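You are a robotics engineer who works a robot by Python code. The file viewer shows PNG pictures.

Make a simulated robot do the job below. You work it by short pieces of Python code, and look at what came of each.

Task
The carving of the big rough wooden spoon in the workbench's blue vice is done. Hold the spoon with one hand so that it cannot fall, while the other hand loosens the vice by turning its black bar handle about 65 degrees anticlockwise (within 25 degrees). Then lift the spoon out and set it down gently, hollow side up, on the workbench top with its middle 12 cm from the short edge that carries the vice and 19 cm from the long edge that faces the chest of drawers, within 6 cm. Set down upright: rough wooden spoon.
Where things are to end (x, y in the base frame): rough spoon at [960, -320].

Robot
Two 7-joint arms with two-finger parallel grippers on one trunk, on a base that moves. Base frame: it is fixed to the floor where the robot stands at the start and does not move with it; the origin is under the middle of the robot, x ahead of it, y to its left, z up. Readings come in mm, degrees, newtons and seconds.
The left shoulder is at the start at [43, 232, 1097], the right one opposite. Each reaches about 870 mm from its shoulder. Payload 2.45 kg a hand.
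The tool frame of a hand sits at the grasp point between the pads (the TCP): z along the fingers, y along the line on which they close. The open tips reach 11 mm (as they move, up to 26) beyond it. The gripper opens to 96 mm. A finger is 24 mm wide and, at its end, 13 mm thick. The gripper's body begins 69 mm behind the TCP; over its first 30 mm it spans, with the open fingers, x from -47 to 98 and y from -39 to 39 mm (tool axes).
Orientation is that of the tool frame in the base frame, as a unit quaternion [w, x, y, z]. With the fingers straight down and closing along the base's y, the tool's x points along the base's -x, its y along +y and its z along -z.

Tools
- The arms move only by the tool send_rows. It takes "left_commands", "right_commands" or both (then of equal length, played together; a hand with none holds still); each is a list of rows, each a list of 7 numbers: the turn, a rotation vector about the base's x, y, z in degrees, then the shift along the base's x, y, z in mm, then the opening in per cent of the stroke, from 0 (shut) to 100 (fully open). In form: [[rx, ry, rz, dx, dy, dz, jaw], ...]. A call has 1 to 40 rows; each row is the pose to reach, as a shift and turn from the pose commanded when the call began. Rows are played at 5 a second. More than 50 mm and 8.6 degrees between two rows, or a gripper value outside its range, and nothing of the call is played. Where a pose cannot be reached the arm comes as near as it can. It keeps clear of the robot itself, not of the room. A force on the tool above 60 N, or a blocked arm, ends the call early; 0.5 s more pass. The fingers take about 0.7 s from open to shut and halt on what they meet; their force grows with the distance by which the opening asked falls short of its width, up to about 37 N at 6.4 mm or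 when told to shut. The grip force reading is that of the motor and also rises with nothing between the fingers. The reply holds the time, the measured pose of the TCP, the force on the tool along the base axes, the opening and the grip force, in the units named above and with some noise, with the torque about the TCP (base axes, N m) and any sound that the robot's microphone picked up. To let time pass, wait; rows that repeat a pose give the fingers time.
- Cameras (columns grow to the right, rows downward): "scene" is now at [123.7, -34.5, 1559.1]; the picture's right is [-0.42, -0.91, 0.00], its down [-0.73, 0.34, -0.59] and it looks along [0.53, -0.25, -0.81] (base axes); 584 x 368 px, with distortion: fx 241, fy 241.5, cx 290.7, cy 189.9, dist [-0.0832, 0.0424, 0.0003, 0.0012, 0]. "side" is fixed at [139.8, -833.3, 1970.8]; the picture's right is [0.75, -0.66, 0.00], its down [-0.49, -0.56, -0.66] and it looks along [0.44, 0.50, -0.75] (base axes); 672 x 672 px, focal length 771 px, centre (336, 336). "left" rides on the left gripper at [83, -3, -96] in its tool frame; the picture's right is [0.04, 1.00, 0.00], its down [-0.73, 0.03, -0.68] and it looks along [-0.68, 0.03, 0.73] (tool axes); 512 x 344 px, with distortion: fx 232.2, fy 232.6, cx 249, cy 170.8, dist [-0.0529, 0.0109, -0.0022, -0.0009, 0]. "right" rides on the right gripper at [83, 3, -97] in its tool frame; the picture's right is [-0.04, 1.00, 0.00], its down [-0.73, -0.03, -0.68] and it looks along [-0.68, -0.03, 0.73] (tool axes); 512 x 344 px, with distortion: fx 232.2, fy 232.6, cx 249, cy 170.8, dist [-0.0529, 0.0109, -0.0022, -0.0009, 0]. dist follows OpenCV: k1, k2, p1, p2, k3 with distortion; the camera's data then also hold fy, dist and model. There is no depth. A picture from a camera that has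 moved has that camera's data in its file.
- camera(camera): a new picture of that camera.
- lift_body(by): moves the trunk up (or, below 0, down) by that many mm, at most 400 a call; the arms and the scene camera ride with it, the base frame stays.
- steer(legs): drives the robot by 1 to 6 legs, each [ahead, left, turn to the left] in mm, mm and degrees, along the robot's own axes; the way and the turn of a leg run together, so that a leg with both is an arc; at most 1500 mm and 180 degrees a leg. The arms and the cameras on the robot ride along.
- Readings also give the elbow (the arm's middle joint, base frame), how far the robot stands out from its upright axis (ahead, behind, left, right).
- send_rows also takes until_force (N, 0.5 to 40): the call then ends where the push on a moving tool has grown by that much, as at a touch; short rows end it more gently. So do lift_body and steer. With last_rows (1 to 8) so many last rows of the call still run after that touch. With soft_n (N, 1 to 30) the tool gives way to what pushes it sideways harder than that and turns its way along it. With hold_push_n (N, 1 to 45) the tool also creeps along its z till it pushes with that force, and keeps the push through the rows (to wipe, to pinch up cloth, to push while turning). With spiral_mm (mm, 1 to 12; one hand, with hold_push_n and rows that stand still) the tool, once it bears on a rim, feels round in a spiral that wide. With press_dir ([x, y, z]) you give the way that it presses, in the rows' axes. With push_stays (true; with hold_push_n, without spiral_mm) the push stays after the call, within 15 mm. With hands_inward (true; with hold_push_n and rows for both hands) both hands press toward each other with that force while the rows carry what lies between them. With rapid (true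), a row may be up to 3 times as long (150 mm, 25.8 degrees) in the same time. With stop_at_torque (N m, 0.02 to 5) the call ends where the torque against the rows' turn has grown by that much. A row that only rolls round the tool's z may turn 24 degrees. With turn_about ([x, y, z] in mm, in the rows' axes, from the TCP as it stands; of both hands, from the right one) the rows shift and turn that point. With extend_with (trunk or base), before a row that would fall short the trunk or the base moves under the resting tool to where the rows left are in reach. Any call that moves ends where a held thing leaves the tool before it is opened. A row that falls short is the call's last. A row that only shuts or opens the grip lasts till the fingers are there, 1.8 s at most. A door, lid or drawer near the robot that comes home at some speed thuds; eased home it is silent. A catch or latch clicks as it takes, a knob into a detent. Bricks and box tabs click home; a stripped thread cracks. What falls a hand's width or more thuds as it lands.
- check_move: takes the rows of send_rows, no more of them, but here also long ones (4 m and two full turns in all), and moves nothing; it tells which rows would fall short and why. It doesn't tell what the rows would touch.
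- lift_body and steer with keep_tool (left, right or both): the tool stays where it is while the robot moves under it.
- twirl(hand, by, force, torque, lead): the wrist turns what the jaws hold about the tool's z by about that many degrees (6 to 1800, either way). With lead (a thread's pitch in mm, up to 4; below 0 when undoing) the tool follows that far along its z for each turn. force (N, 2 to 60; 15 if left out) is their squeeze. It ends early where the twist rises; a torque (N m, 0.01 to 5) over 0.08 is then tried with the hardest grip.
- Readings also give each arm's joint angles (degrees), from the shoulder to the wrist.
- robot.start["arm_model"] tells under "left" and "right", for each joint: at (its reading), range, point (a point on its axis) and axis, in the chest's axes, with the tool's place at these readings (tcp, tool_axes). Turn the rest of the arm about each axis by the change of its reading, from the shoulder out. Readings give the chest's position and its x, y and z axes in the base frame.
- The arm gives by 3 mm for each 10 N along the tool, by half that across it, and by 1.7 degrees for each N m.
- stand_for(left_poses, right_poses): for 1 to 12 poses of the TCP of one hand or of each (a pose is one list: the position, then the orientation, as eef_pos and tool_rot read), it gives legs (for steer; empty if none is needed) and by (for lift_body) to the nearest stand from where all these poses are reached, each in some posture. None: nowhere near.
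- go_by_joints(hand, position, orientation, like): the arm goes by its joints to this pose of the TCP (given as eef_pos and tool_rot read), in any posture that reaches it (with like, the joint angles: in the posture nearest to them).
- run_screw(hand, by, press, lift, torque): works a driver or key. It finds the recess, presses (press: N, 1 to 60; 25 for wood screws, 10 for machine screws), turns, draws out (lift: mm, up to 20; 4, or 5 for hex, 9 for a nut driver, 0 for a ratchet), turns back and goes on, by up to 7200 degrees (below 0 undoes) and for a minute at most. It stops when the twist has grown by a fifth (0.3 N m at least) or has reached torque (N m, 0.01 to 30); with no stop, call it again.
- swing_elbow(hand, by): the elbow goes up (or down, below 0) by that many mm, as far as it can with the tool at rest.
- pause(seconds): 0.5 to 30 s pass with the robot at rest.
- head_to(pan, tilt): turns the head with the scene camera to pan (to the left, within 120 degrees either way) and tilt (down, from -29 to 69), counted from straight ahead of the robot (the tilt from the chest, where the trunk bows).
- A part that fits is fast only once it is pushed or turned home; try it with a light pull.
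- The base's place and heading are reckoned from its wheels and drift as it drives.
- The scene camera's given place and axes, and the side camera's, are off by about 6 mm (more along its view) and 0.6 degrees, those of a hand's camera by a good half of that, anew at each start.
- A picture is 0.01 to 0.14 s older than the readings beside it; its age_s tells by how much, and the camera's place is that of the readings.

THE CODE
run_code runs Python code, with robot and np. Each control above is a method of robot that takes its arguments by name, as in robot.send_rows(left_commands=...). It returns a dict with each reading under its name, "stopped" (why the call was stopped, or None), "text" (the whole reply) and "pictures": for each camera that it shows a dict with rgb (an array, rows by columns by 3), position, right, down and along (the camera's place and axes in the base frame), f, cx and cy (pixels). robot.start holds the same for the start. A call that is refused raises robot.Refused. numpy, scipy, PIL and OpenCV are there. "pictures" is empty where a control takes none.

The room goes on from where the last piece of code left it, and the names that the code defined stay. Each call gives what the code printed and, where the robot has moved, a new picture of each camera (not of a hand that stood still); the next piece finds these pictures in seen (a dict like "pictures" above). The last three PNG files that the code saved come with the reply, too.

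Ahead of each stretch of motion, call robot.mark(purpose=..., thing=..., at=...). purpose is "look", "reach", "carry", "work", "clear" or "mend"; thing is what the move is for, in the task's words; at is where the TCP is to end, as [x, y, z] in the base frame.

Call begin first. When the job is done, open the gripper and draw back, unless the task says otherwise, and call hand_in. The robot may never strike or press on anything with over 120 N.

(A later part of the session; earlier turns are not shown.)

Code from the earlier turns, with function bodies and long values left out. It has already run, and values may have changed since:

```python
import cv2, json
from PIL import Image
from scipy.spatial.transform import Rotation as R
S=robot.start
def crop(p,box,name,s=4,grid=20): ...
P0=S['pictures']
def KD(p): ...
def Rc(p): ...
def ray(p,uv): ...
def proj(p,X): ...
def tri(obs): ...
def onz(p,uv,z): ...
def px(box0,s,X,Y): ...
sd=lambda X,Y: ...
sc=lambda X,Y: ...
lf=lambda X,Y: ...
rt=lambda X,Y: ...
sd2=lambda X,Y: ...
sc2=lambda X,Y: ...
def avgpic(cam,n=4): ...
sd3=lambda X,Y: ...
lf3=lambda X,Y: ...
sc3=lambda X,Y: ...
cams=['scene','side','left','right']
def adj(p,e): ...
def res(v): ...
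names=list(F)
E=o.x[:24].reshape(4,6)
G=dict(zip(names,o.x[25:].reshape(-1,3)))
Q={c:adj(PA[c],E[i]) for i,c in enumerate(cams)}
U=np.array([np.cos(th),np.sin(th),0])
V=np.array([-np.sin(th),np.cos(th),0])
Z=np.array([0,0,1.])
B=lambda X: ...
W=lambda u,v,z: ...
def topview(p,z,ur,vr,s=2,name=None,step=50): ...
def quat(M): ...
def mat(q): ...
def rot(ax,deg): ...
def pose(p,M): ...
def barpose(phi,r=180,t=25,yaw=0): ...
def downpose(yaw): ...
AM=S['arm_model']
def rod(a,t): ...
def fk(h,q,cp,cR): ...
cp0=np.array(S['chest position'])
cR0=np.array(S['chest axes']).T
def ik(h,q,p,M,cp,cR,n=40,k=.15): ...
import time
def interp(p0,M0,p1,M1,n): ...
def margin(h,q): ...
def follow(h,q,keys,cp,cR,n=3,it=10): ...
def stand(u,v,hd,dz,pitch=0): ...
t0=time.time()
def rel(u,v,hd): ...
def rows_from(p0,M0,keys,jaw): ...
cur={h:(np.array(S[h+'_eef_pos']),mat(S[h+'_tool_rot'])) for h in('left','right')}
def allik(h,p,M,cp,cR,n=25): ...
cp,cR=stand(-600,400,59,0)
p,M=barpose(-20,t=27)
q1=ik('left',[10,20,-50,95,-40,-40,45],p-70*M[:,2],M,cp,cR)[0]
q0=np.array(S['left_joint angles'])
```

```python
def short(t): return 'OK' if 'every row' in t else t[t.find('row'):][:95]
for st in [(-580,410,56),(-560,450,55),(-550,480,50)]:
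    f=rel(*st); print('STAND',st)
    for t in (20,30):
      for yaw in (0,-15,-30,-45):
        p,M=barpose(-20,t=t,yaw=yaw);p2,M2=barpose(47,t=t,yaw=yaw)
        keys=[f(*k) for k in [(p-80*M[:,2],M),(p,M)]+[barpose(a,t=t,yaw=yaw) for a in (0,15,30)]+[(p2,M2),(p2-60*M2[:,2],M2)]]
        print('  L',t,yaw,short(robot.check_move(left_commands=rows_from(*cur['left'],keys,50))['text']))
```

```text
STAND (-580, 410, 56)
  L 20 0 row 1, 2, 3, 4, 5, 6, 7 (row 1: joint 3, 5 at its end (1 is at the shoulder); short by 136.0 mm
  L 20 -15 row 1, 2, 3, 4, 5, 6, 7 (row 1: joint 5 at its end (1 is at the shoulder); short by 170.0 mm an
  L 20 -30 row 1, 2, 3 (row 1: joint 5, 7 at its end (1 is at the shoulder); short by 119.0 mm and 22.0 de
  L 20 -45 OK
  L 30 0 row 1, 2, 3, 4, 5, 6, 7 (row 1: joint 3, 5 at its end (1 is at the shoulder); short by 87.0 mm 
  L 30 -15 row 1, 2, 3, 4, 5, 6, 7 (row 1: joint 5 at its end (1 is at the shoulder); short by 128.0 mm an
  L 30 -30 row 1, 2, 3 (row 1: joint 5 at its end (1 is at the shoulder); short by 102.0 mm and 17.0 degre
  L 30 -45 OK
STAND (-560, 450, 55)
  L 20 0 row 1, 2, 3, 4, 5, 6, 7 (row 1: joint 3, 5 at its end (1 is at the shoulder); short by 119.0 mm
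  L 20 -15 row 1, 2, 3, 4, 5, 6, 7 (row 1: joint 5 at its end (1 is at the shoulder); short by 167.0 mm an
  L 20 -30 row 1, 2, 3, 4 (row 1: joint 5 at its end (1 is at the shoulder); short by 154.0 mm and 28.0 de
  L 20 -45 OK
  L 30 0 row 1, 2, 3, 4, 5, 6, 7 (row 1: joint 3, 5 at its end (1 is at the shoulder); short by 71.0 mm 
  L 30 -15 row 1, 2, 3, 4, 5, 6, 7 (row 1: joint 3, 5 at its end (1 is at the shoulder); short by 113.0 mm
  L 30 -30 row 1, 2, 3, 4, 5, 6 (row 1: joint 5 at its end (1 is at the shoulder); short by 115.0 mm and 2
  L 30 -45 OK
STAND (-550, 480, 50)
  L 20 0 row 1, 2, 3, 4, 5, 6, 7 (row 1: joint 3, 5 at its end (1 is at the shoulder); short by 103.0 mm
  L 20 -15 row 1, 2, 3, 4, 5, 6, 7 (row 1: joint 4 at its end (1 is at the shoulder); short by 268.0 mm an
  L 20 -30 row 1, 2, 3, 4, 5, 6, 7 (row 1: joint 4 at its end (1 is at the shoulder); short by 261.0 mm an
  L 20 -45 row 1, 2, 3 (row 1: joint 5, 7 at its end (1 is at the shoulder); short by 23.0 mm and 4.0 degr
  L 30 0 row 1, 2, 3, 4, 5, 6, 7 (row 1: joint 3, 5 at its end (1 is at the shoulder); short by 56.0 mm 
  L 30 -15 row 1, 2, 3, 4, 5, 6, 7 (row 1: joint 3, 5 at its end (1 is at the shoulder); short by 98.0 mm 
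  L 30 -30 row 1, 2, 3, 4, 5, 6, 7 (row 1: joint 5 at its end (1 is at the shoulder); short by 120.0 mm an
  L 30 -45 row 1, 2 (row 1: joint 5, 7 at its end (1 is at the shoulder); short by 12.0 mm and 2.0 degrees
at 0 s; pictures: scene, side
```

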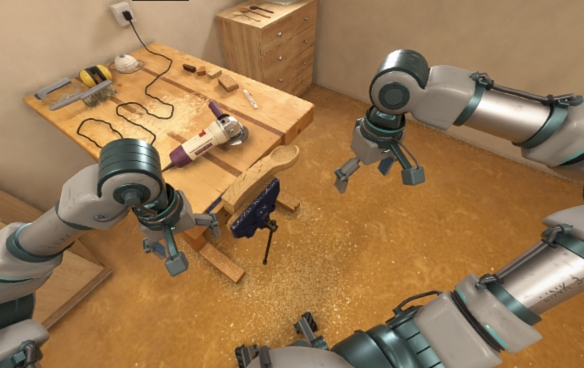

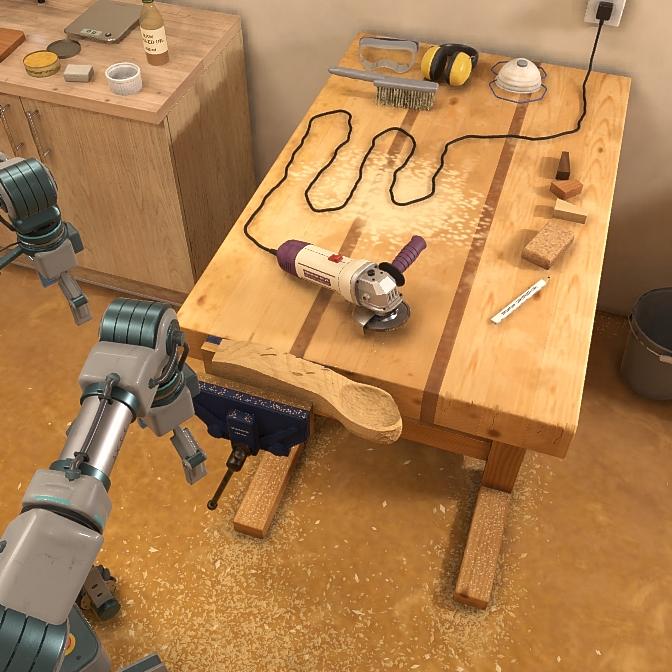

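```python
st=(-580,410,56); f=rel(*st); cp,cR=stand(*st,0)
p,M=barpose(-20,t=25);p2,M2=barpose(47,t=25)
tail=[(p-70*M[:,2],M),(p,M)]+[barpose(a,t=25) for a in (0,15,30)]+[(p2,M2),(p2-60*M2[:,2],M2)]
print(B(tail[0][0]))
for zz in (1000,900,800,700):
    print('z',zz)
    for pitch in (-10,5,20,35):
        line=[]
        for yaw in (0,-15,-30,-45,-60):
            Mv=rot(Z,yaw)@barpose(0,t=pitch)[1]
            Mv=rot(Mv[:,2],10)@Mv
            keys=[f(*k) for k in [(W(-270,610,zz),Mv)]+tail]
            tx=robot.check_move(left_commands=rows_from(*cur['left'],keys,50))['text']
            line.append('OK' if 'every row' in tx else tx[tx.find('row')+4:tx.find('(')].replace(', ',''))
        print('  pitch',pitch,line)
```

```text
[-237.4  603.9  625.7]
z 1000
  pitch -10 ['12345678 ', '12345678 ', '12345678 ', '12345678 ', '12345678 ']
  pitch 5 ['12345678 ', '12345678 ', '12345678 ', '12345678 ', '1234567 ']
  pitch 20 ['12345678 ', '12345678 ', '12345678 ', '12345678 ', '1234567 ']
  pitch 35 ['12345678 ', '12345678 ', '12345678 ', '2345678 ', '1234567 ']
z 900
  pitch -10 ['12345678 ', '12345678 ', '12345678 ', '12345678 ', '12345678 ']
  pitch 5 ['12345678 ', '12345678 ', '12345678 ', '12345678 ', '1234567 ']
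  pitch 20 ['12345678 ', '12345678 ', '12345678 ', '12345678 ', '234567 ']
  pitch 35 ['12345678 ', '12345678 ', '12345678 ', '1234567 ', '234567 ']
z 800
  pitch -10 ['12345678 ', '12345678 ', '12345678 ', '12345678 ', '12345678 ']
  pitch 5 ['12345678 ', '12345678 ', '12345678 ', '12345678 ', '1234567 ']
  pitch 20 ['12345678 ', '12345678 ', '12345678 ', '12345678 ', '234567 ']
  pitch 35 ['12345678 ', '12345678 ', '12345678 ', '234567 ', '234567 ']
z 700
  pitch -10 ['12345678 ', '12345678 ', '12345678 ', '12345678 ', '1234567 ']
  pitch 5 ['12345678 ', '12345678 ', '12345678 ', '12345678 ', '1234567 ']
  pitch 20 ['12345678 ', '12345678 ', '12345678 ', '1234567 ', '234567 ']
  pitch 35 ['12345678 ', '12345678 ', '234567 ', '234567 ', '234567 ']
at 0 s; pictures: scene, side
```

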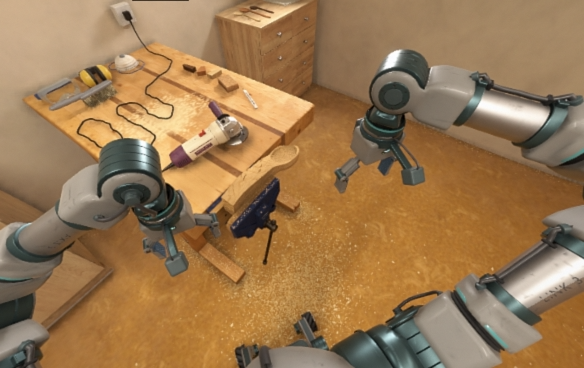

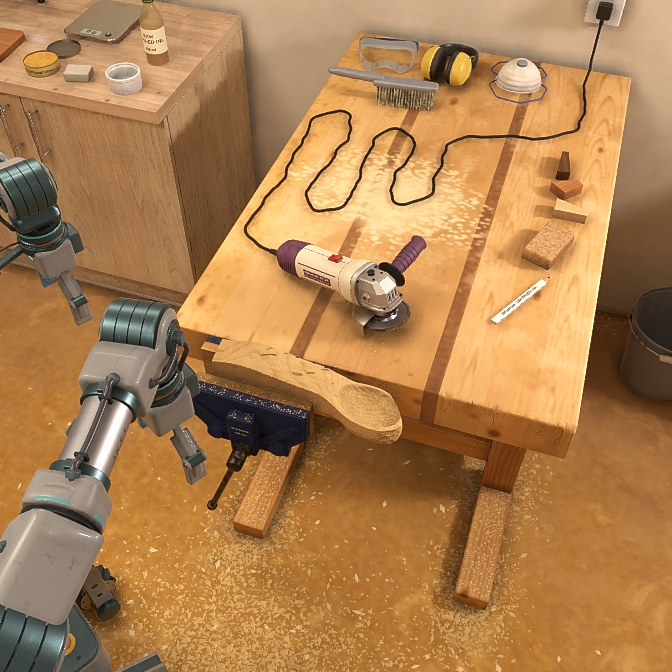

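```python
for st in [(-580,410,56),(-560,410,56),(-560,430,53),(-540,430,56),(-560,390,56),(-580,430,53),(-560,410,53)]:
    f=rel(*st); print('STAND',st)
    for t in (20,28):
      line=[]
      for yaw in (-35,-40,-45,-50,-60):
        p,M=barpose(-20,t=t,yaw=yaw);p2,M2=barpose(50,t=t,yaw=yaw)
        keys=[f(*k) for k in [(p-80*M[:,2],M),(p,M)]+[barpose(a,t=t,yaw=yaw) for a in (0,15,30)]+[(p2,M2),(p2-90*M2[:,2],M2)]]
        tx=robot.check_move(left_commands=rows_from(*cur['left'],keys,50))['text']
        line.append('OK' if 'every row' in tx else tx[tx.find('row')+4:tx.find('(')].replace(', ',''))
      print('  L',t,line)
    yg=115
    keys=[f(*k) for k in [(W(-66,470,1000),downpose(yg)),(W(-66,470,917),downpose(yg)),(W(-66,470,1000),downpose(yg)),(W(110,200,1000),downpose(yg+25)),(W(110,200,930),downpose(yg+25))]]
    print('  R',yg,short(robot.check_move(right_commands=rows_from(*cur['right'],keys,50))['text']))
cp,cR=stand(-565,420,55,0)
p,M=barpose(-20,t=28,yaw=-45)
for q,ep,er,pts in follow('left',S['left_joint angles'],[(p-80*M[:,2],M)]+[barpose(a,t=28,yaw=-45) for a in (-20,0,20,45)],cp,cR): print(q.round(),round(ep),round(er),B(pts[3]),B(pts[5]))
xs=np.arange(1400,-700,-3.);ys=np.arange(900,-1500,-3.);xx,yy=np.meshgrid(xs,ys,indexing='ij')
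X=np.stack([xx,yy,0*xx],-1);m=proj(Q['scene'],X.reshape(-1,3)).reshape(*xx.shape,2).astype(np.float32)
im=cv2.remap(Q['scene']['rgb'],m[...,0],m[...,1],cv2.INTER_LINEAR)
for s in (0.001,.33,.66,1):
    a=np.radians(55)*s; c=(rot(Z,np.degrees(a)/2)@[-10,-530,0])*s*np.sin(a/2)/(a/2)
    P=np.array([c+rot(Z,np.degrees(a))@k for k in([270,260,0],[270,-260,0],[-311,-260,0],[-311,260,0])])
    cv2.polylines(im,[np.int32(np.c_[(900-P[:,1])/3,(1400-P[:,0])/3])],True,(0,255,255),1)
Image.fromarray(im).save('a.png')
```

```text
STAND (-580, 410, 56)
  L 20 ['12 ', 'OK', 'OK', 'OK', 'OK']
  L 28 ['12 ', 'OK', 'OK', 'OK', 'OK']
  R 115 OK
STAND (-560, 410, 56)
  L 20 ['123 ', 'OK', 'OK', 'OK', 'OK']
  L 28 ['12 ', 'OK', 'OK', 'OK', 'OK']
  R 115 OK
STAND (-560, 430, 53)
  L 20 ['123 ', '12 ', 'OK', 'OK', 'OK']
  L 28 ['123 ', '2 ', 'OK', 'OK', 'OK']
  R 115 OK
STAND (-540, 430, 56)
  L 20 ['123 ', '12 ', 'OK', 'OK', 'OK']
  L 28 ['123 ', '12 ', 'OK', 'OK', 'OK']
  R 115 OK
STAND (-560, 390, 56)
  L 20 ['12 ', 'OK', 'OK', 'OK', 'OK']
  L 28 ['12 ', 'OK', 'OK', 'OK', 'OK']
  R 115 OK
STAND (-580, 430, 53)
  L 20 ['123 ', 'OK', 'OK', 'OK', 'OK']
  L 28 ['123 ', 'OK', 'OK', 'OK', 'OK']
  R 115 OK
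STAND (-560, 410, 53)
  L 20 ['123 ', 'OK', 'OK', 'OK', 'OK']
  L 28 ['123 ', 'OK', 'OK', 'OK', 'OK']
  R 115 OK
[  50.   48.  -92.  112. -160.   24. -166.] 0 0 [-564.1  935.7  915.4] [-353.   736.2  785.5]
[  49.   35.  -92.   96. -161.   20. -166.] 0 0 [-515.2  890.8  876.9] [-303.   702.2  733.1]
[  44.   29.  -93.   86. -155.    1. -162.] 0 0 [-508.5  859.4  849.6] [-303.   681.5  684. ]
[  42.   22.  -96.   77. -148.  -18. -158.] 0 0 [-492.4  822.2  829.7] [-303.   645.4  644.9]
[  41.   13. -101.   68. -138.  -40. -152.] 0 0 [-469.5  771.3  814.2] [-303.   585.1  617. ]
at 0 s; pictures: scene, side, a.png
```

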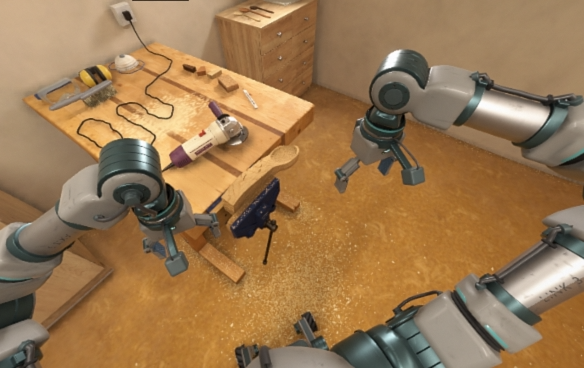

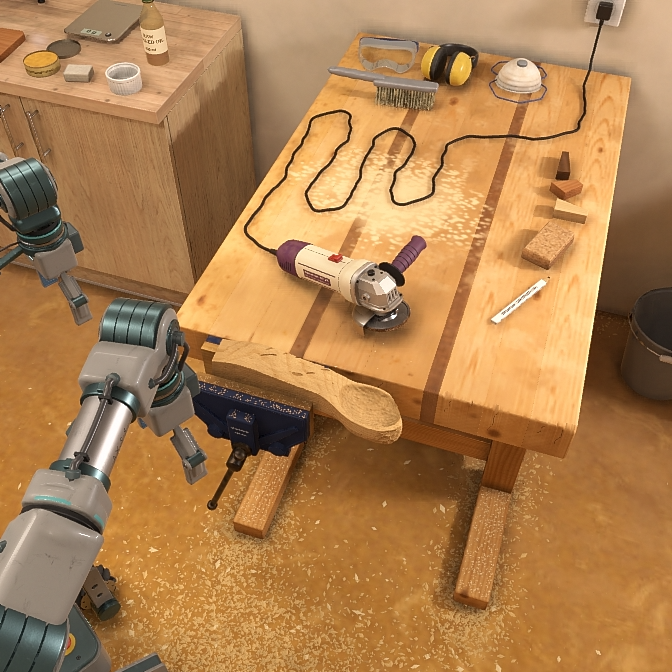

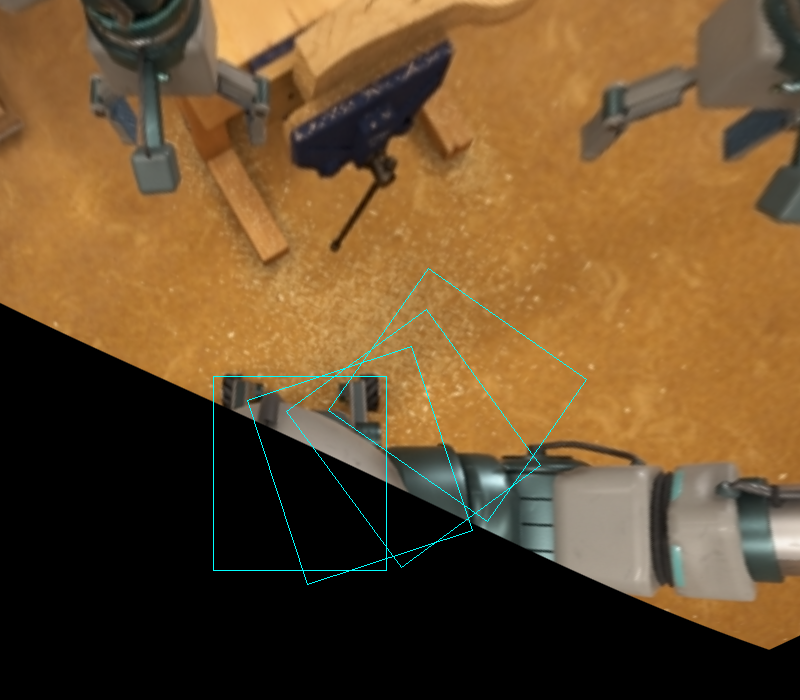

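```python
FL=np.diag([-1.,-1,1])
def barpose2(phi,r=180,t=18,yaw=0):
    p,M=barpose(phi,r,t,yaw); return p,M@FL
st=(-565,410,54); f=rel(*st); cp,cR=stand(*st,0)
p,M=barpose2(-20);p2,M2=barpose2(47)
tail=[(p-70*M[:,2],M),(p,M)]+[barpose2(a) for a in (0,15,30)]+[(p2,M2),(p2-55*M2[:,2],M2)]
print([ (lambda r:'ok' if r.get('legs')==[] and r.get('by')==0 else 'X')(robot.stand_for(left_poses=[pose(*f(*k))])) for k in tail])
q1=ik('left',[10,20,-50,95,-40,-40,-135],*tail[0],cp,cR)[0]; print(q1)
for q,ep,er,pts in follow('left',q1,tail,cp,cR): print(q.round(),round(ep),round(er),B(pts[3]),B(pts[5]))
for s in np.linspace(0,1,11):
    t_,M_,pts,_=fk('left',q0+(q1-q0)*s,cp,cR); print(B(t_),B(t_+M_@[83,0,-96]),B(pts[5]),B(pts[3]))
def chk(keys):
    tx=robot.check_move(left_commands=rows_from(*cur['left'],[f(*k) for k in keys],50))['text']
    return 'OK' if 'every row' in tx else tx[tx.find('row')+4:].replace(', ',',')[:130]
N=12
for back in (0,130):
  for lft in (0,100):
    for pw in (.6,1,1.6):
        keys=[]
        for s in np.arange(1,N)/N:
            q=q0+(q1-q0)*s; q[5]=q0[5]+(q1[5]-q0[5])*s**pw
            t_,M_=fk('left',q,cp,cR)[:2]; b=np.sin(np.pi*s**1.6)
            keys.append((t_+b*(-back*U+lft*V),M_))
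        print(back,lft,pw,chk(keys+tail))
```

```text
['ok', 'ok', 'ok', 'ok', 'ok', 'ok', 'ok']
[  -0.5   26.2  -56.2  102.7  -70.3  -39.1 -111.2]
[   6.   29.  -65.  103.  -68.  -46. -107.] 0 0 [-667.5  776.9  784.4] [-437.1  584.8  678.2]
[  15.   24.  -67.   91.  -65.  -43. -104.] 0 0 [-607.3  768.1  777.4] [-370.5  592.2  657.9]
[ 14.  18. -68.  88. -67. -38. -87.] 0 0 [-601.9  737.5  767. ] [-370.5  552.4  650.9]
[ 13.  15. -68.  87. -68. -35. -74.] 0 0 [-599.8  715.6  761.4] [-370.5  522.4  654.9]
[ 11.  12. -68.  88. -69. -33. -62.] 0 0 [-598.7  696.5  757.7] [-370.5  494.4  666.5]
[ 10.   9. -68.  90. -70. -30. -49.] 0 0 [-598.3  679.3  755.3] [-370.5  467.5  687.9]
[  5.  16. -70. 100. -71. -33. -51.] 0 0 [-641.2  703.6  759. ] [-422.8  480.   699.5]
[-250.6  622.3 1120.5] [-326.7  588.7 1216.4] [-251.1  622.3 1327.2] [-381.3  873.7 1181.8]
[-226.2  573.5 1069.9] [-296.9  574.5 1175.3] [-215.6  641.9 1264.6] [-372.6  878.7 1121.2]
[-204.2  529.  1033.1] [-271.2  560.7 1136.1] [-191.   656.9 1194.9] [-374.5  879.1 1059.9]
[-180.6  495.  1005.1] [-248.5  549.5 1097.4] [-178.5  666.6 1120.3] [-387.   874.8 1000.1]
[-154.6  476.1  978.3] [-228.9  542.5 1056.9] [-178.9  670.7 1043.4] [-409.6  866.1  944. ]
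[-129.1  473.6  945.1] [-213.7  540.3 1012.2] [-192.4  669.2  966.7] [-441.4  853.3  893.5]
[-109.9  486.5  899.6] [-205.5  542.6  961.6] [-219.   661.9  893. ] [-481.4  836.9  850.4]
[-104.9  511.3  839.8] [-207.5  548.3  904.8] [-258.   649.3  824.9] [-528.   817.5  816.3]
[-121.8  543.1  768. ] [-223.2  555.9  843.2] [-308.4  631.8  765. ] [-579.6  796.   792.4]
[-166.3  576.5  690.9] [-255.6  563.6  780.1] [-368.7  610.   715.4] [-634.4  773.1  779.5]
[-240.6  606.7  618.2] [-306.2  569.5  720.2] [-437.1  584.8  678.2] [-690.3  749.6  778. ]
0 0 0.6 17 (row 17: joint 3,7 at its end (1 is at the shoulder); short by 33.0 mm and 216.0 degrees; another posture of the arm reaches th
0 0 1 17 (row 17: joint 3,7 at its end (1 is at the shoulder); short by 32.0 mm and 216.0 degrees; another posture of the arm reaches th
0 0 1.6 17 (row 17: joint 3,7 at its end (1 is at the shoulder); short by 32.0 mm and 216.0 degrees; another posture of the arm reaches th
0 100 0.6 17 (row 17: joint 3,7 at its end (1 is at the shoulder); short by 33.0 mm and 216.0 degrees; another posture of the arm reaches th
0 100 1 17 (row 17: joint 3,7 at its end (1 is at the shoulder); short by 32.0 mm and 216.0 degrees; another posture of the arm reaches th
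0 100 1.6 17 (row 17: joint 3,7 at its end (1 is at the shoulder); short by 32.0 mm and 216.0 degrees; another posture of the arm reaches th
130 0 0.6 17 (row 17: joint 3,7 at its end (1 is at the shoulder); short by 33.0 mm and 216.0 degrees; another posture of the arm reaches th
130 0 1 17 (row 17: joint 3,7 at its end (1 is at the shoulder); short by 32.0 mm and 216.0 degrees; another posture of the arm reaches th
130 0 1.6 17 (row 17: joint 3,7 at its end (1 is at the shoulder); short by 32.0 mm and 216.0 degrees; another posture of the arm reaches th
130 100 0.6 17 (row 17: joint 3,7 at its end (1 is at the shoulder); short by 33.0 mm and 216.0 degrees; another posture of the arm reaches th
130 100 1 17 (row 17: joint 3,7 at its end (1 is at the shoulder); short by 32.0 mm and 216.0 degrees; another posture of the arm reaches th
130 100 1.6 17 (row 17: joint 3,7 at its end (1 is at the shoulder); short by 32.0 mm and 216.0 degrees; another posture of the arm reaches th
at 0 s; pictures: scene, side
```

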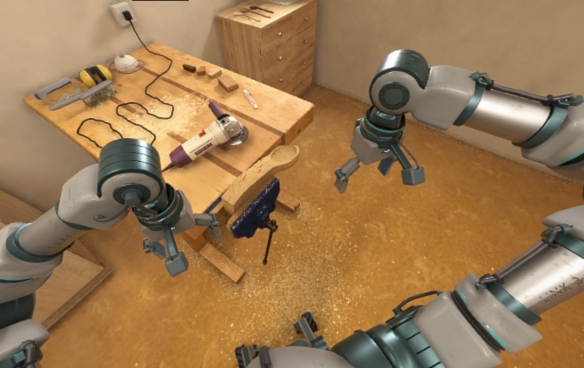

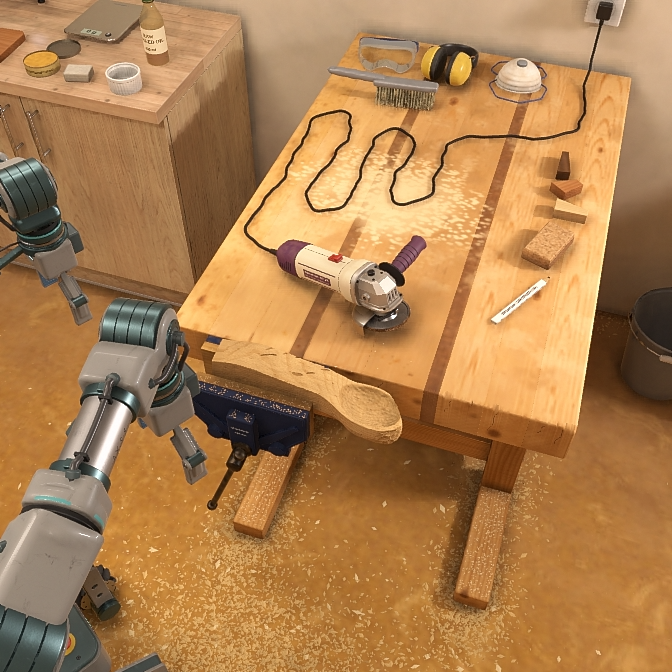

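```python
def rows_from(p0,M0,keys,jaw):
    js=jaw if hasattr(jaw,'__len__') else [jaw]*len(keys); out=[]; prev=np.zeros(3)
    for (p,M),j in zip(keys,js):
        rv=np.degrees(R.from_matrix(M@M0.T).as_rotvec()); n=np.linalg.norm(rv)
        if n>1e-6:
            alt=rv-360*rv/n
            if np.linalg.norm(alt-prev)<np.linalg.norm(rv-prev): rv=alt
        prev=rv; out.append([float(x) for x in np.r_[rv,p-p0,j]])
    return out
for st in [(-565,410,54),(-580,410,54),(-550,410,54),(-565,430,54),(-565,390,54),(-565,410,51),(-565,410,57)]:
  f=rel(*st); cp,cR=stand(*st,0); ps,Ms=fk('left',q0,cp,cR)[:2]
  for back in (0,40):
    keys=[(p_-back*U*np.sin(np.pi*(i+1)/10),M_) for i,(p_,M_) in enumerate(interp(ps,Ms,*tail[0],10))]
    print(st,back,round(np.degrees(R.from_matrix(tail[0][1]@Ms.T).magnitude())),chk(keys+tail[1:]))
  keys=[f(*k) for k in [(W(-66,470,1000),downpose(yg)),(W(-66,470,917),downpose(yg)),(W(-66,470,1000),downpose(yg)),(W(110,200,1000),downpose(yg+25)),(W(110,200,930),downpose(yg+25))]]
  print('  R',yg,short(robot.check_move(right_commands=rows_from(*cur['right'],keys,50))['text']))
```

```text
(-565, 410, 54) 0 149 14,15,16 (row 14: the arm would meet the robot's body; short by 32.0 mm and 12.0 degrees; another posture of the arm reaches the l
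(-565, 410, 54) 40 149 4,5,6,7,8,9,10,14,15,16 (row 4: joint 4 at its end (1 is at the shoulder); short by 25.0 mm and 8.0 degrees; another posture of th
  R 115 OK
(-580, 410, 54) 0 149 14,15,16 (row 14: the arm would meet the robot's body; short by 38.0 mm and 16.0 degrees; another posture of the arm reaches the l
(-580, 410, 54) 40 149 4,5,6,7,8,9,14,15,16 (row 4: joint 4 at its end (1 is at the shoulder); short by 17.0 mm and 5.0 degrees; another posture of the a
  R 115 OK
(-550, 410, 54) 0 149 14,15,16 (row 14: the arm would meet the robot's body; short by 24.0 mm and 10.0 degrees; another posture of the arm reaches the l
(-550, 410, 54) 40 149 4,5,6,7,8,9,10,11,14,15,16 (row 4: joint 4 at its end (1 is at the shoulder); short by 33.0 mm and 9.0 degrees; another posture of
  R 115 OK
(-565, 430, 54) 0 149 12,13,14,15,16 (row 12: the arm would meet the robot's body; short by 11.0 mm and 3.0 degrees; another posture of the arm reaches 
(-565, 430, 54) 40 149 4,5,6,7,8,9,10,12,13,14,15,16 (row 4: joint 4 at its end (1 is at the shoulder); short by 25.0 mm and 8.0 degrees; another posture
  R 115 OK
(-565, 390, 54) 0 149 15 (row 15: the arm would meet the robot's body; short by 25.0 mm and 10.0 degrees; another posture of the arm reaches the last po
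(-565, 390, 54) 40 149 4,5,6,7,8,9,10,15 (row 4: joint 4 at its end (1 is at the shoulder); short by 23.0 mm and 7.0 degrees; another posture of the arm 
  R 115 OK
(-565, 410, 51) 0 152 14,15,16 (row 14: the arm would meet the robot's body; short by 24.0 mm and 10.0 degrees; another posture of the arm reaches the l
(-565, 410, 51) 40 152 4,5,6,7,8,9,10,11,14,15,16 (row 4: joint 4 at its end (1 is at the shoulder); short by 34.0 mm and 11.0 degrees; another posture o
  R 115 OK
(-565, 410, 57) 0 147 14,15,16 (row 14: the arm would meet the robot's body; short by 33.0 mm and 12.0 degrees; another posture of the arm reaches the l
(-565, 410, 57) 40 147 4,5,6,7,8,9,14,15,16 (row 4: joint 4 at its end (1 is at the shoulder); short by 16.0 mm and 5.0 degrees; another posture of the a
  R 115 OK
at 0 s; pictures: scene, side
```

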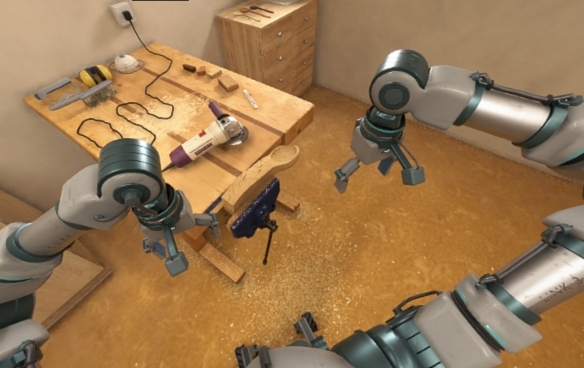

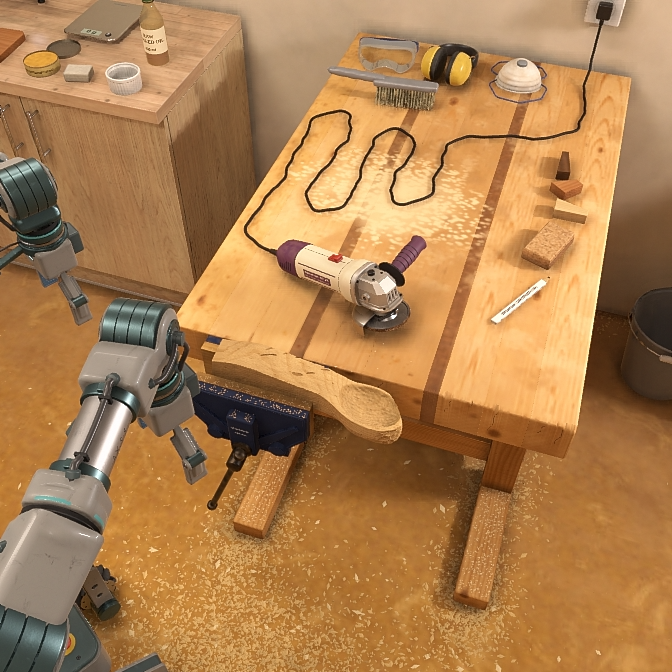

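```python
def mk_tail(yaw,t=18,r=178):
    p,M=barpose2(-20,r,t,yaw);p2,M2=barpose2(52,r,t,yaw)
    return [(p-75*M[:,2],M),(p,M)]+[barpose2(a,r,t,yaw) for a in (0,15,30)]+[(p2,M2),(p2-60*M2[:,2],M2)]
def chk2(keys):
    tx=chk(keys); return tx if tx=='OK' else tx[:tx.find('(')]+tx[tx.find(':')+1:][:12]
for st in [(-570,400,54),(-570,380,55),(-570,360,56),(-590,380,55),(-550,380,55),(-570,380,52),(-570,340,58)]:
  f=rel(*st); cp,cR=stand(*st,0); ps,Ms=fk('left',q0,cp,cR)[:2]
  for lft in (0,50):
    line=[]
    for yaw in (0,-8,-15):
        tl=mk_tail(yaw)
        keys=[(p_+lft*V*np.sin(np.pi*(i+1)/10),M_) for i,(p_,M_) in enumerate(interp(ps,Ms,*tl[0],10))]
        line.append(chk2(keys+tl[1:]))
    print(st,lft,line)
  keys=[f(*k) for k in [(W(-66,470,1020),downpose(yg)),(W(-66,470,917),downpose(yg)),(W(-66,470,1000),downpose(yg)),(W(110,200,1000),downpose(yg+25)),(W(110,200,930),downpose(yg+25))]]
  print('  R',yg,short(robot.check_move(right_commands=rows_from(*cur['right'],keys,50))['text']))
```

```text
(-570, 400, 54) 0 ['14,15,16  the arm wou', 'OK', 'OK']
(-570, 400, 54) 50 ['14,15,16  the arm wou', 'OK', 'OK']
  R 115 OK
(-570, 380, 55) 0 ['15  the arm wou', 'OK', 'OK']
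(-570, 380, 55) 50 ['15  the arm wou', 'OK', 'OK']
  R 115 OK
(-570, 360, 56) 0 ['OK', 'OK', 'OK']
(-570, 360, 56) 50 ['OK', 'OK', 'OK']
  R 115 row 1, 2, 3 (row 1: joint 1, 2 at its end (1 is at the shoulder); short by 8.0 mm and 2.0 degre
(-590, 380, 55) 0 ['15  the arm wou', 'OK', 'OK']
(-590, 380, 55) 50 ['15  the arm wou', 'OK', 'OK']
  R 115 OK
(-550, 380, 55) 0 ['15  the arm wou', 'OK', 'OK']
(-550, 380, 55) 50 ['15  the arm wou', 'OK', 'OK']
  R 115 OK
(-570, 380, 52) 0 ['15  the arm wou', 'OK', 'OK']
(-570, 380, 52) 50 ['15  the arm wou', 'OK', 'OK']
  R 115 row 1, 2, 3 (row 1: joint 1, 2 at its end (1 is at the shoulder); short by 24.0 mm and 5.0 degr
(-570, 340, 58) 0 ['OK', 'OK', 'OK']
(-570, 340, 58) 50 ['OK', 'OK', 'OK']
  R 115 row 1, 2, 3 (row 1: joint 1, 2 at its end (1 is at the shoulder); short by 13.0 mm and 2.0 degr
at 0 s; pictures: scene, side
```

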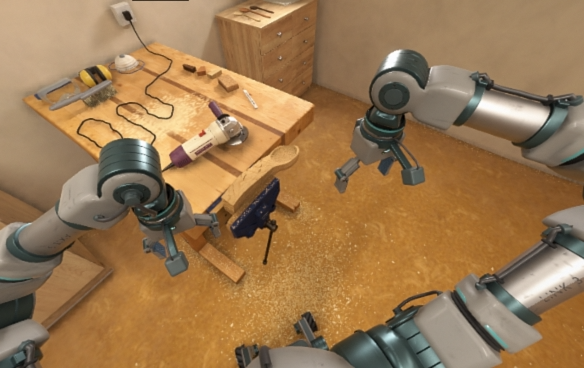

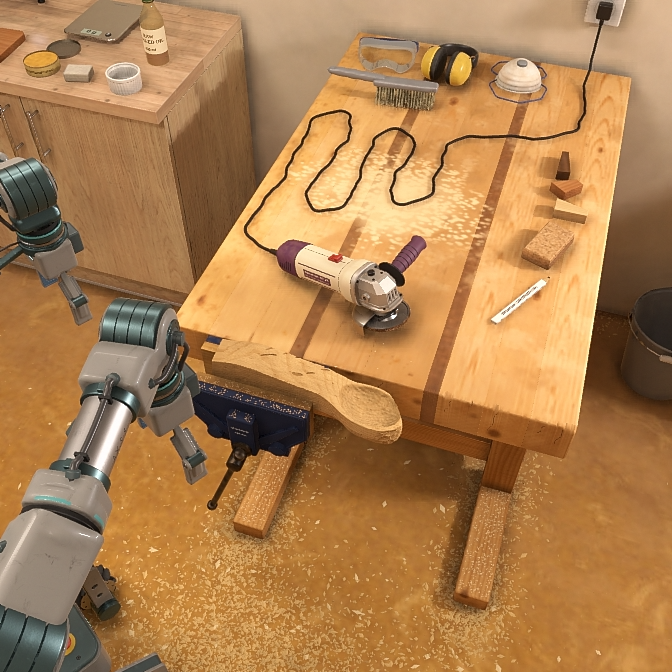

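```python
st=(-578,395,55); d=W(st[0],st[1],0)-[-.3,-3,0]; a=np.radians(st[2]+.1)
leg=rot(Z,-np.degrees(a)/2+.1)@d*(a/2)/np.sin(a/2); print(d,leg)
at=W(st[0],st[1],0)+rot(Z,55)@cur['right'][0]
robot.mark(purpose='reach',thing='rough wooden spoon in the blue vice',at=[float(x) for x in at])
r=robot.steer(legs=[[float(leg[0]),float(leg[1]),float(np.degrees(a))]]); print(r['text'])
```

```text
[ 234.8 -480.1    0. ] [ -13.5 -555.4    0. ]
clock: 3.9
left_eef_pos: [403.8, -140.9, 1118.0]
left_tool_rot: [-0.002, -0.481, 0.877, 0.001]
left_contact_force: [0.0, -0.4, -0.1]
left_wrist_torque: [0.02, 0.0, 0.01]
left_finger_gap: 96.0
left_finger_force: 0.0
left_joint angles: [109.0, 24.3, -63.6, 108.5, -67.0, 115.2, -87.9]
left_elbow: [152.0, -6.7, 1181.3]
right_eef_pos: [690.6, -369.9, 1166.3]
right_tool_rot: [-0.002, -0.481, 0.877, 0.001]
right_contact_force: [0.6, -0.7, -0.8]
right_wrist_torque: [0.01, 0.01, 0.01]
right_finger_gap: 95.9
right_finger_force: 0.0
right_joint angles: [3.9, 130.9, 32.0, 114.5, 138.4, -93.5, 39.0]
right_elbow: [704.7, -689.2, 1330.8]
trunk travel left (down, up): [-266.0, 301.0]
robot x, y, heading: [254.5, -492.3, 57.2]
stands out: [446.0, 306.0, 419.0, 566.0]
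chest position: [270.6, -472.0, 1097.8]
chest axes: [[0.5339, 0.8382, -0.1116], [-0.8433, 0.5374, 0.0017], [0.0614, 0.0932, 0.9938]]
head pan, tilt: [-25.0, 54.0]
cut short: leg 1
at 4 s; pictures: scene, right, left, side
```

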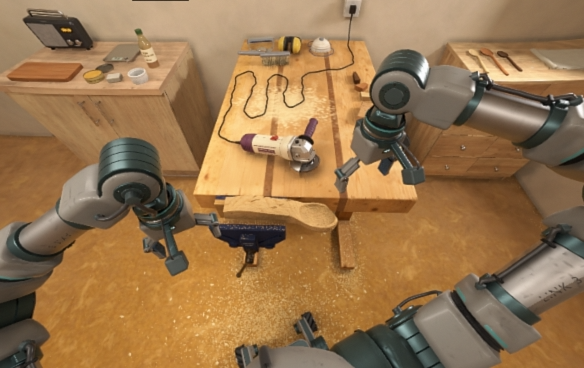

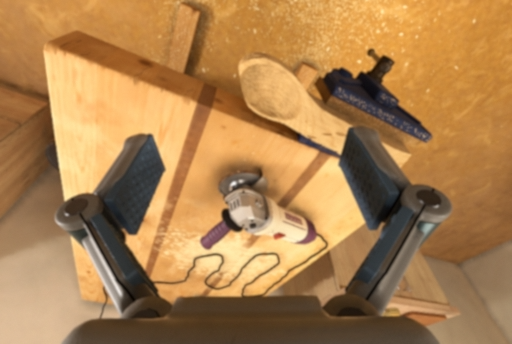

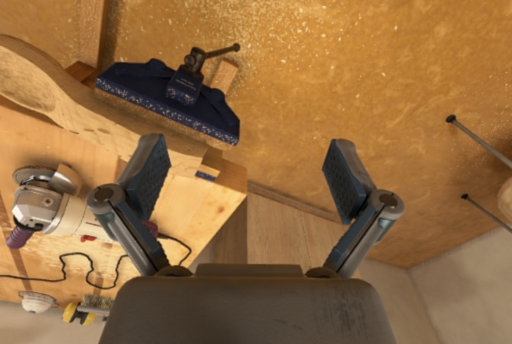

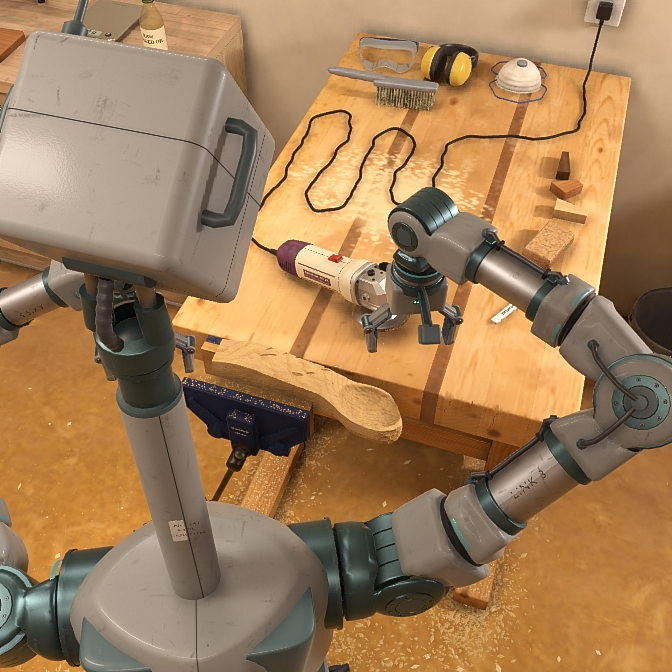

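```python
print(r['stopped'],r.get('cut short'))
R1=r
PB={c:avgpic(c,3) for c in cams}
def adjc(c,p):
    i=cams.index(c); Mrel=Rc(p)@Rc(P0[c]).T
    return adj(p,np.r_[Mrel@E[i,:3],Mrel@E[i,3:]])
QB={c:adjc(c,PB[c]) for c in cams}
for c in ('scene','left','right'):
    print(c,{k:np.round(proj(QB[c],G[k])[0],1).tolist() for k in names})
crop(PB['left'],(0,20,270,220),'a.png',4,10)
crop(PB['right'],(170,20,450,220),'b.png',4,10)
crop(PB['scene'],(180,150,430,290),'c.png',5,10)
```

```text
None leg 1
scene {'ball_low': [236.3, 275.1], 'ball_up': [248.7, 256.3], 'cornerL': [190.9, 193.6], 'cornerR': [414.1, 201.7], 'cornerRlow': [406.1, 214.0], 'jawR': [282.6, 231.0], 'spoonend_near': [220.9, 211.5], 'spoonend_far': [223.3, 197.0], 'stripe2': [341.9, 198.9], 'pencil': [356.6, 154.5], 'fixjawL': [213.9, 195.5], 'farR': [364.3, 41.9], 'farL': [245.7, 39.4], 'foot1': [254.6, 264.6], 'foot2': [240.9, 264.1], 'mark1': [253.2, 200.5], 'woodfixL': [211.4, 203.8], 'knot': [204.8, 177.2], 'knotside': [372.3, 210.6]}
left {'ball_low': [240.0, 47.1], 'ball_up': [193.9, 60.1], 'cornerL': [249.2, 196.0], 'cornerR': [-447.5, -60.7], 'cornerRlow': [-236.6, -33.3], 'jawR': [100.9, 76.1], 'spoonend_near': [205.7, 158.6], 'spoonend_far': [195.4, 179.3], 'stripe2': [-37.7, 88.1], 'pencil': [-57.3, 158.7], 'fixjawL': [216.1, 182.1], 'farR': [-31.1, 292.3], 'farL': [141.1, 320.3], 'foot1': [224.9, 58.8], 'foot2': [241.1, 67.5], 'mark1': [138.4, 156.8], 'woodfixL': [223.1, 172.4], 'knot': [222.7, 209.5], 'knotside': [-96.9, 33.0]}
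right {'ball_low': [373.7, 51.6], 'ball_up': [387.8, 67.1], 'cornerL': [411.2, 187.8], 'cornerR': [49.8, 39.8], 'cornerRlow': [76.6, 26.3], 'jawR': [339.9, 85.6], 'spoonend_near': [412.9, 154.4], 'spoonend_far': [394.7, 173.9], 'stripe2': [207.2, 103.4], 'pencil': [146.3, 170.3], 'fixjawL': [389.0, 176.6], 'farR': [80.7, 297.4], 'farL': [228.6, 319.0], 'foot1': [304.8, 62.3], 'foot2': [319.6, 69.7], 'mark1': [366.9, 155.8], 'woodfixL': [401.5, 167.0], 'knot': [380.3, 202.3], 'knotside': [148.7, 60.0]}
at 4 s; pictures: a.png, b.png, c.png
```

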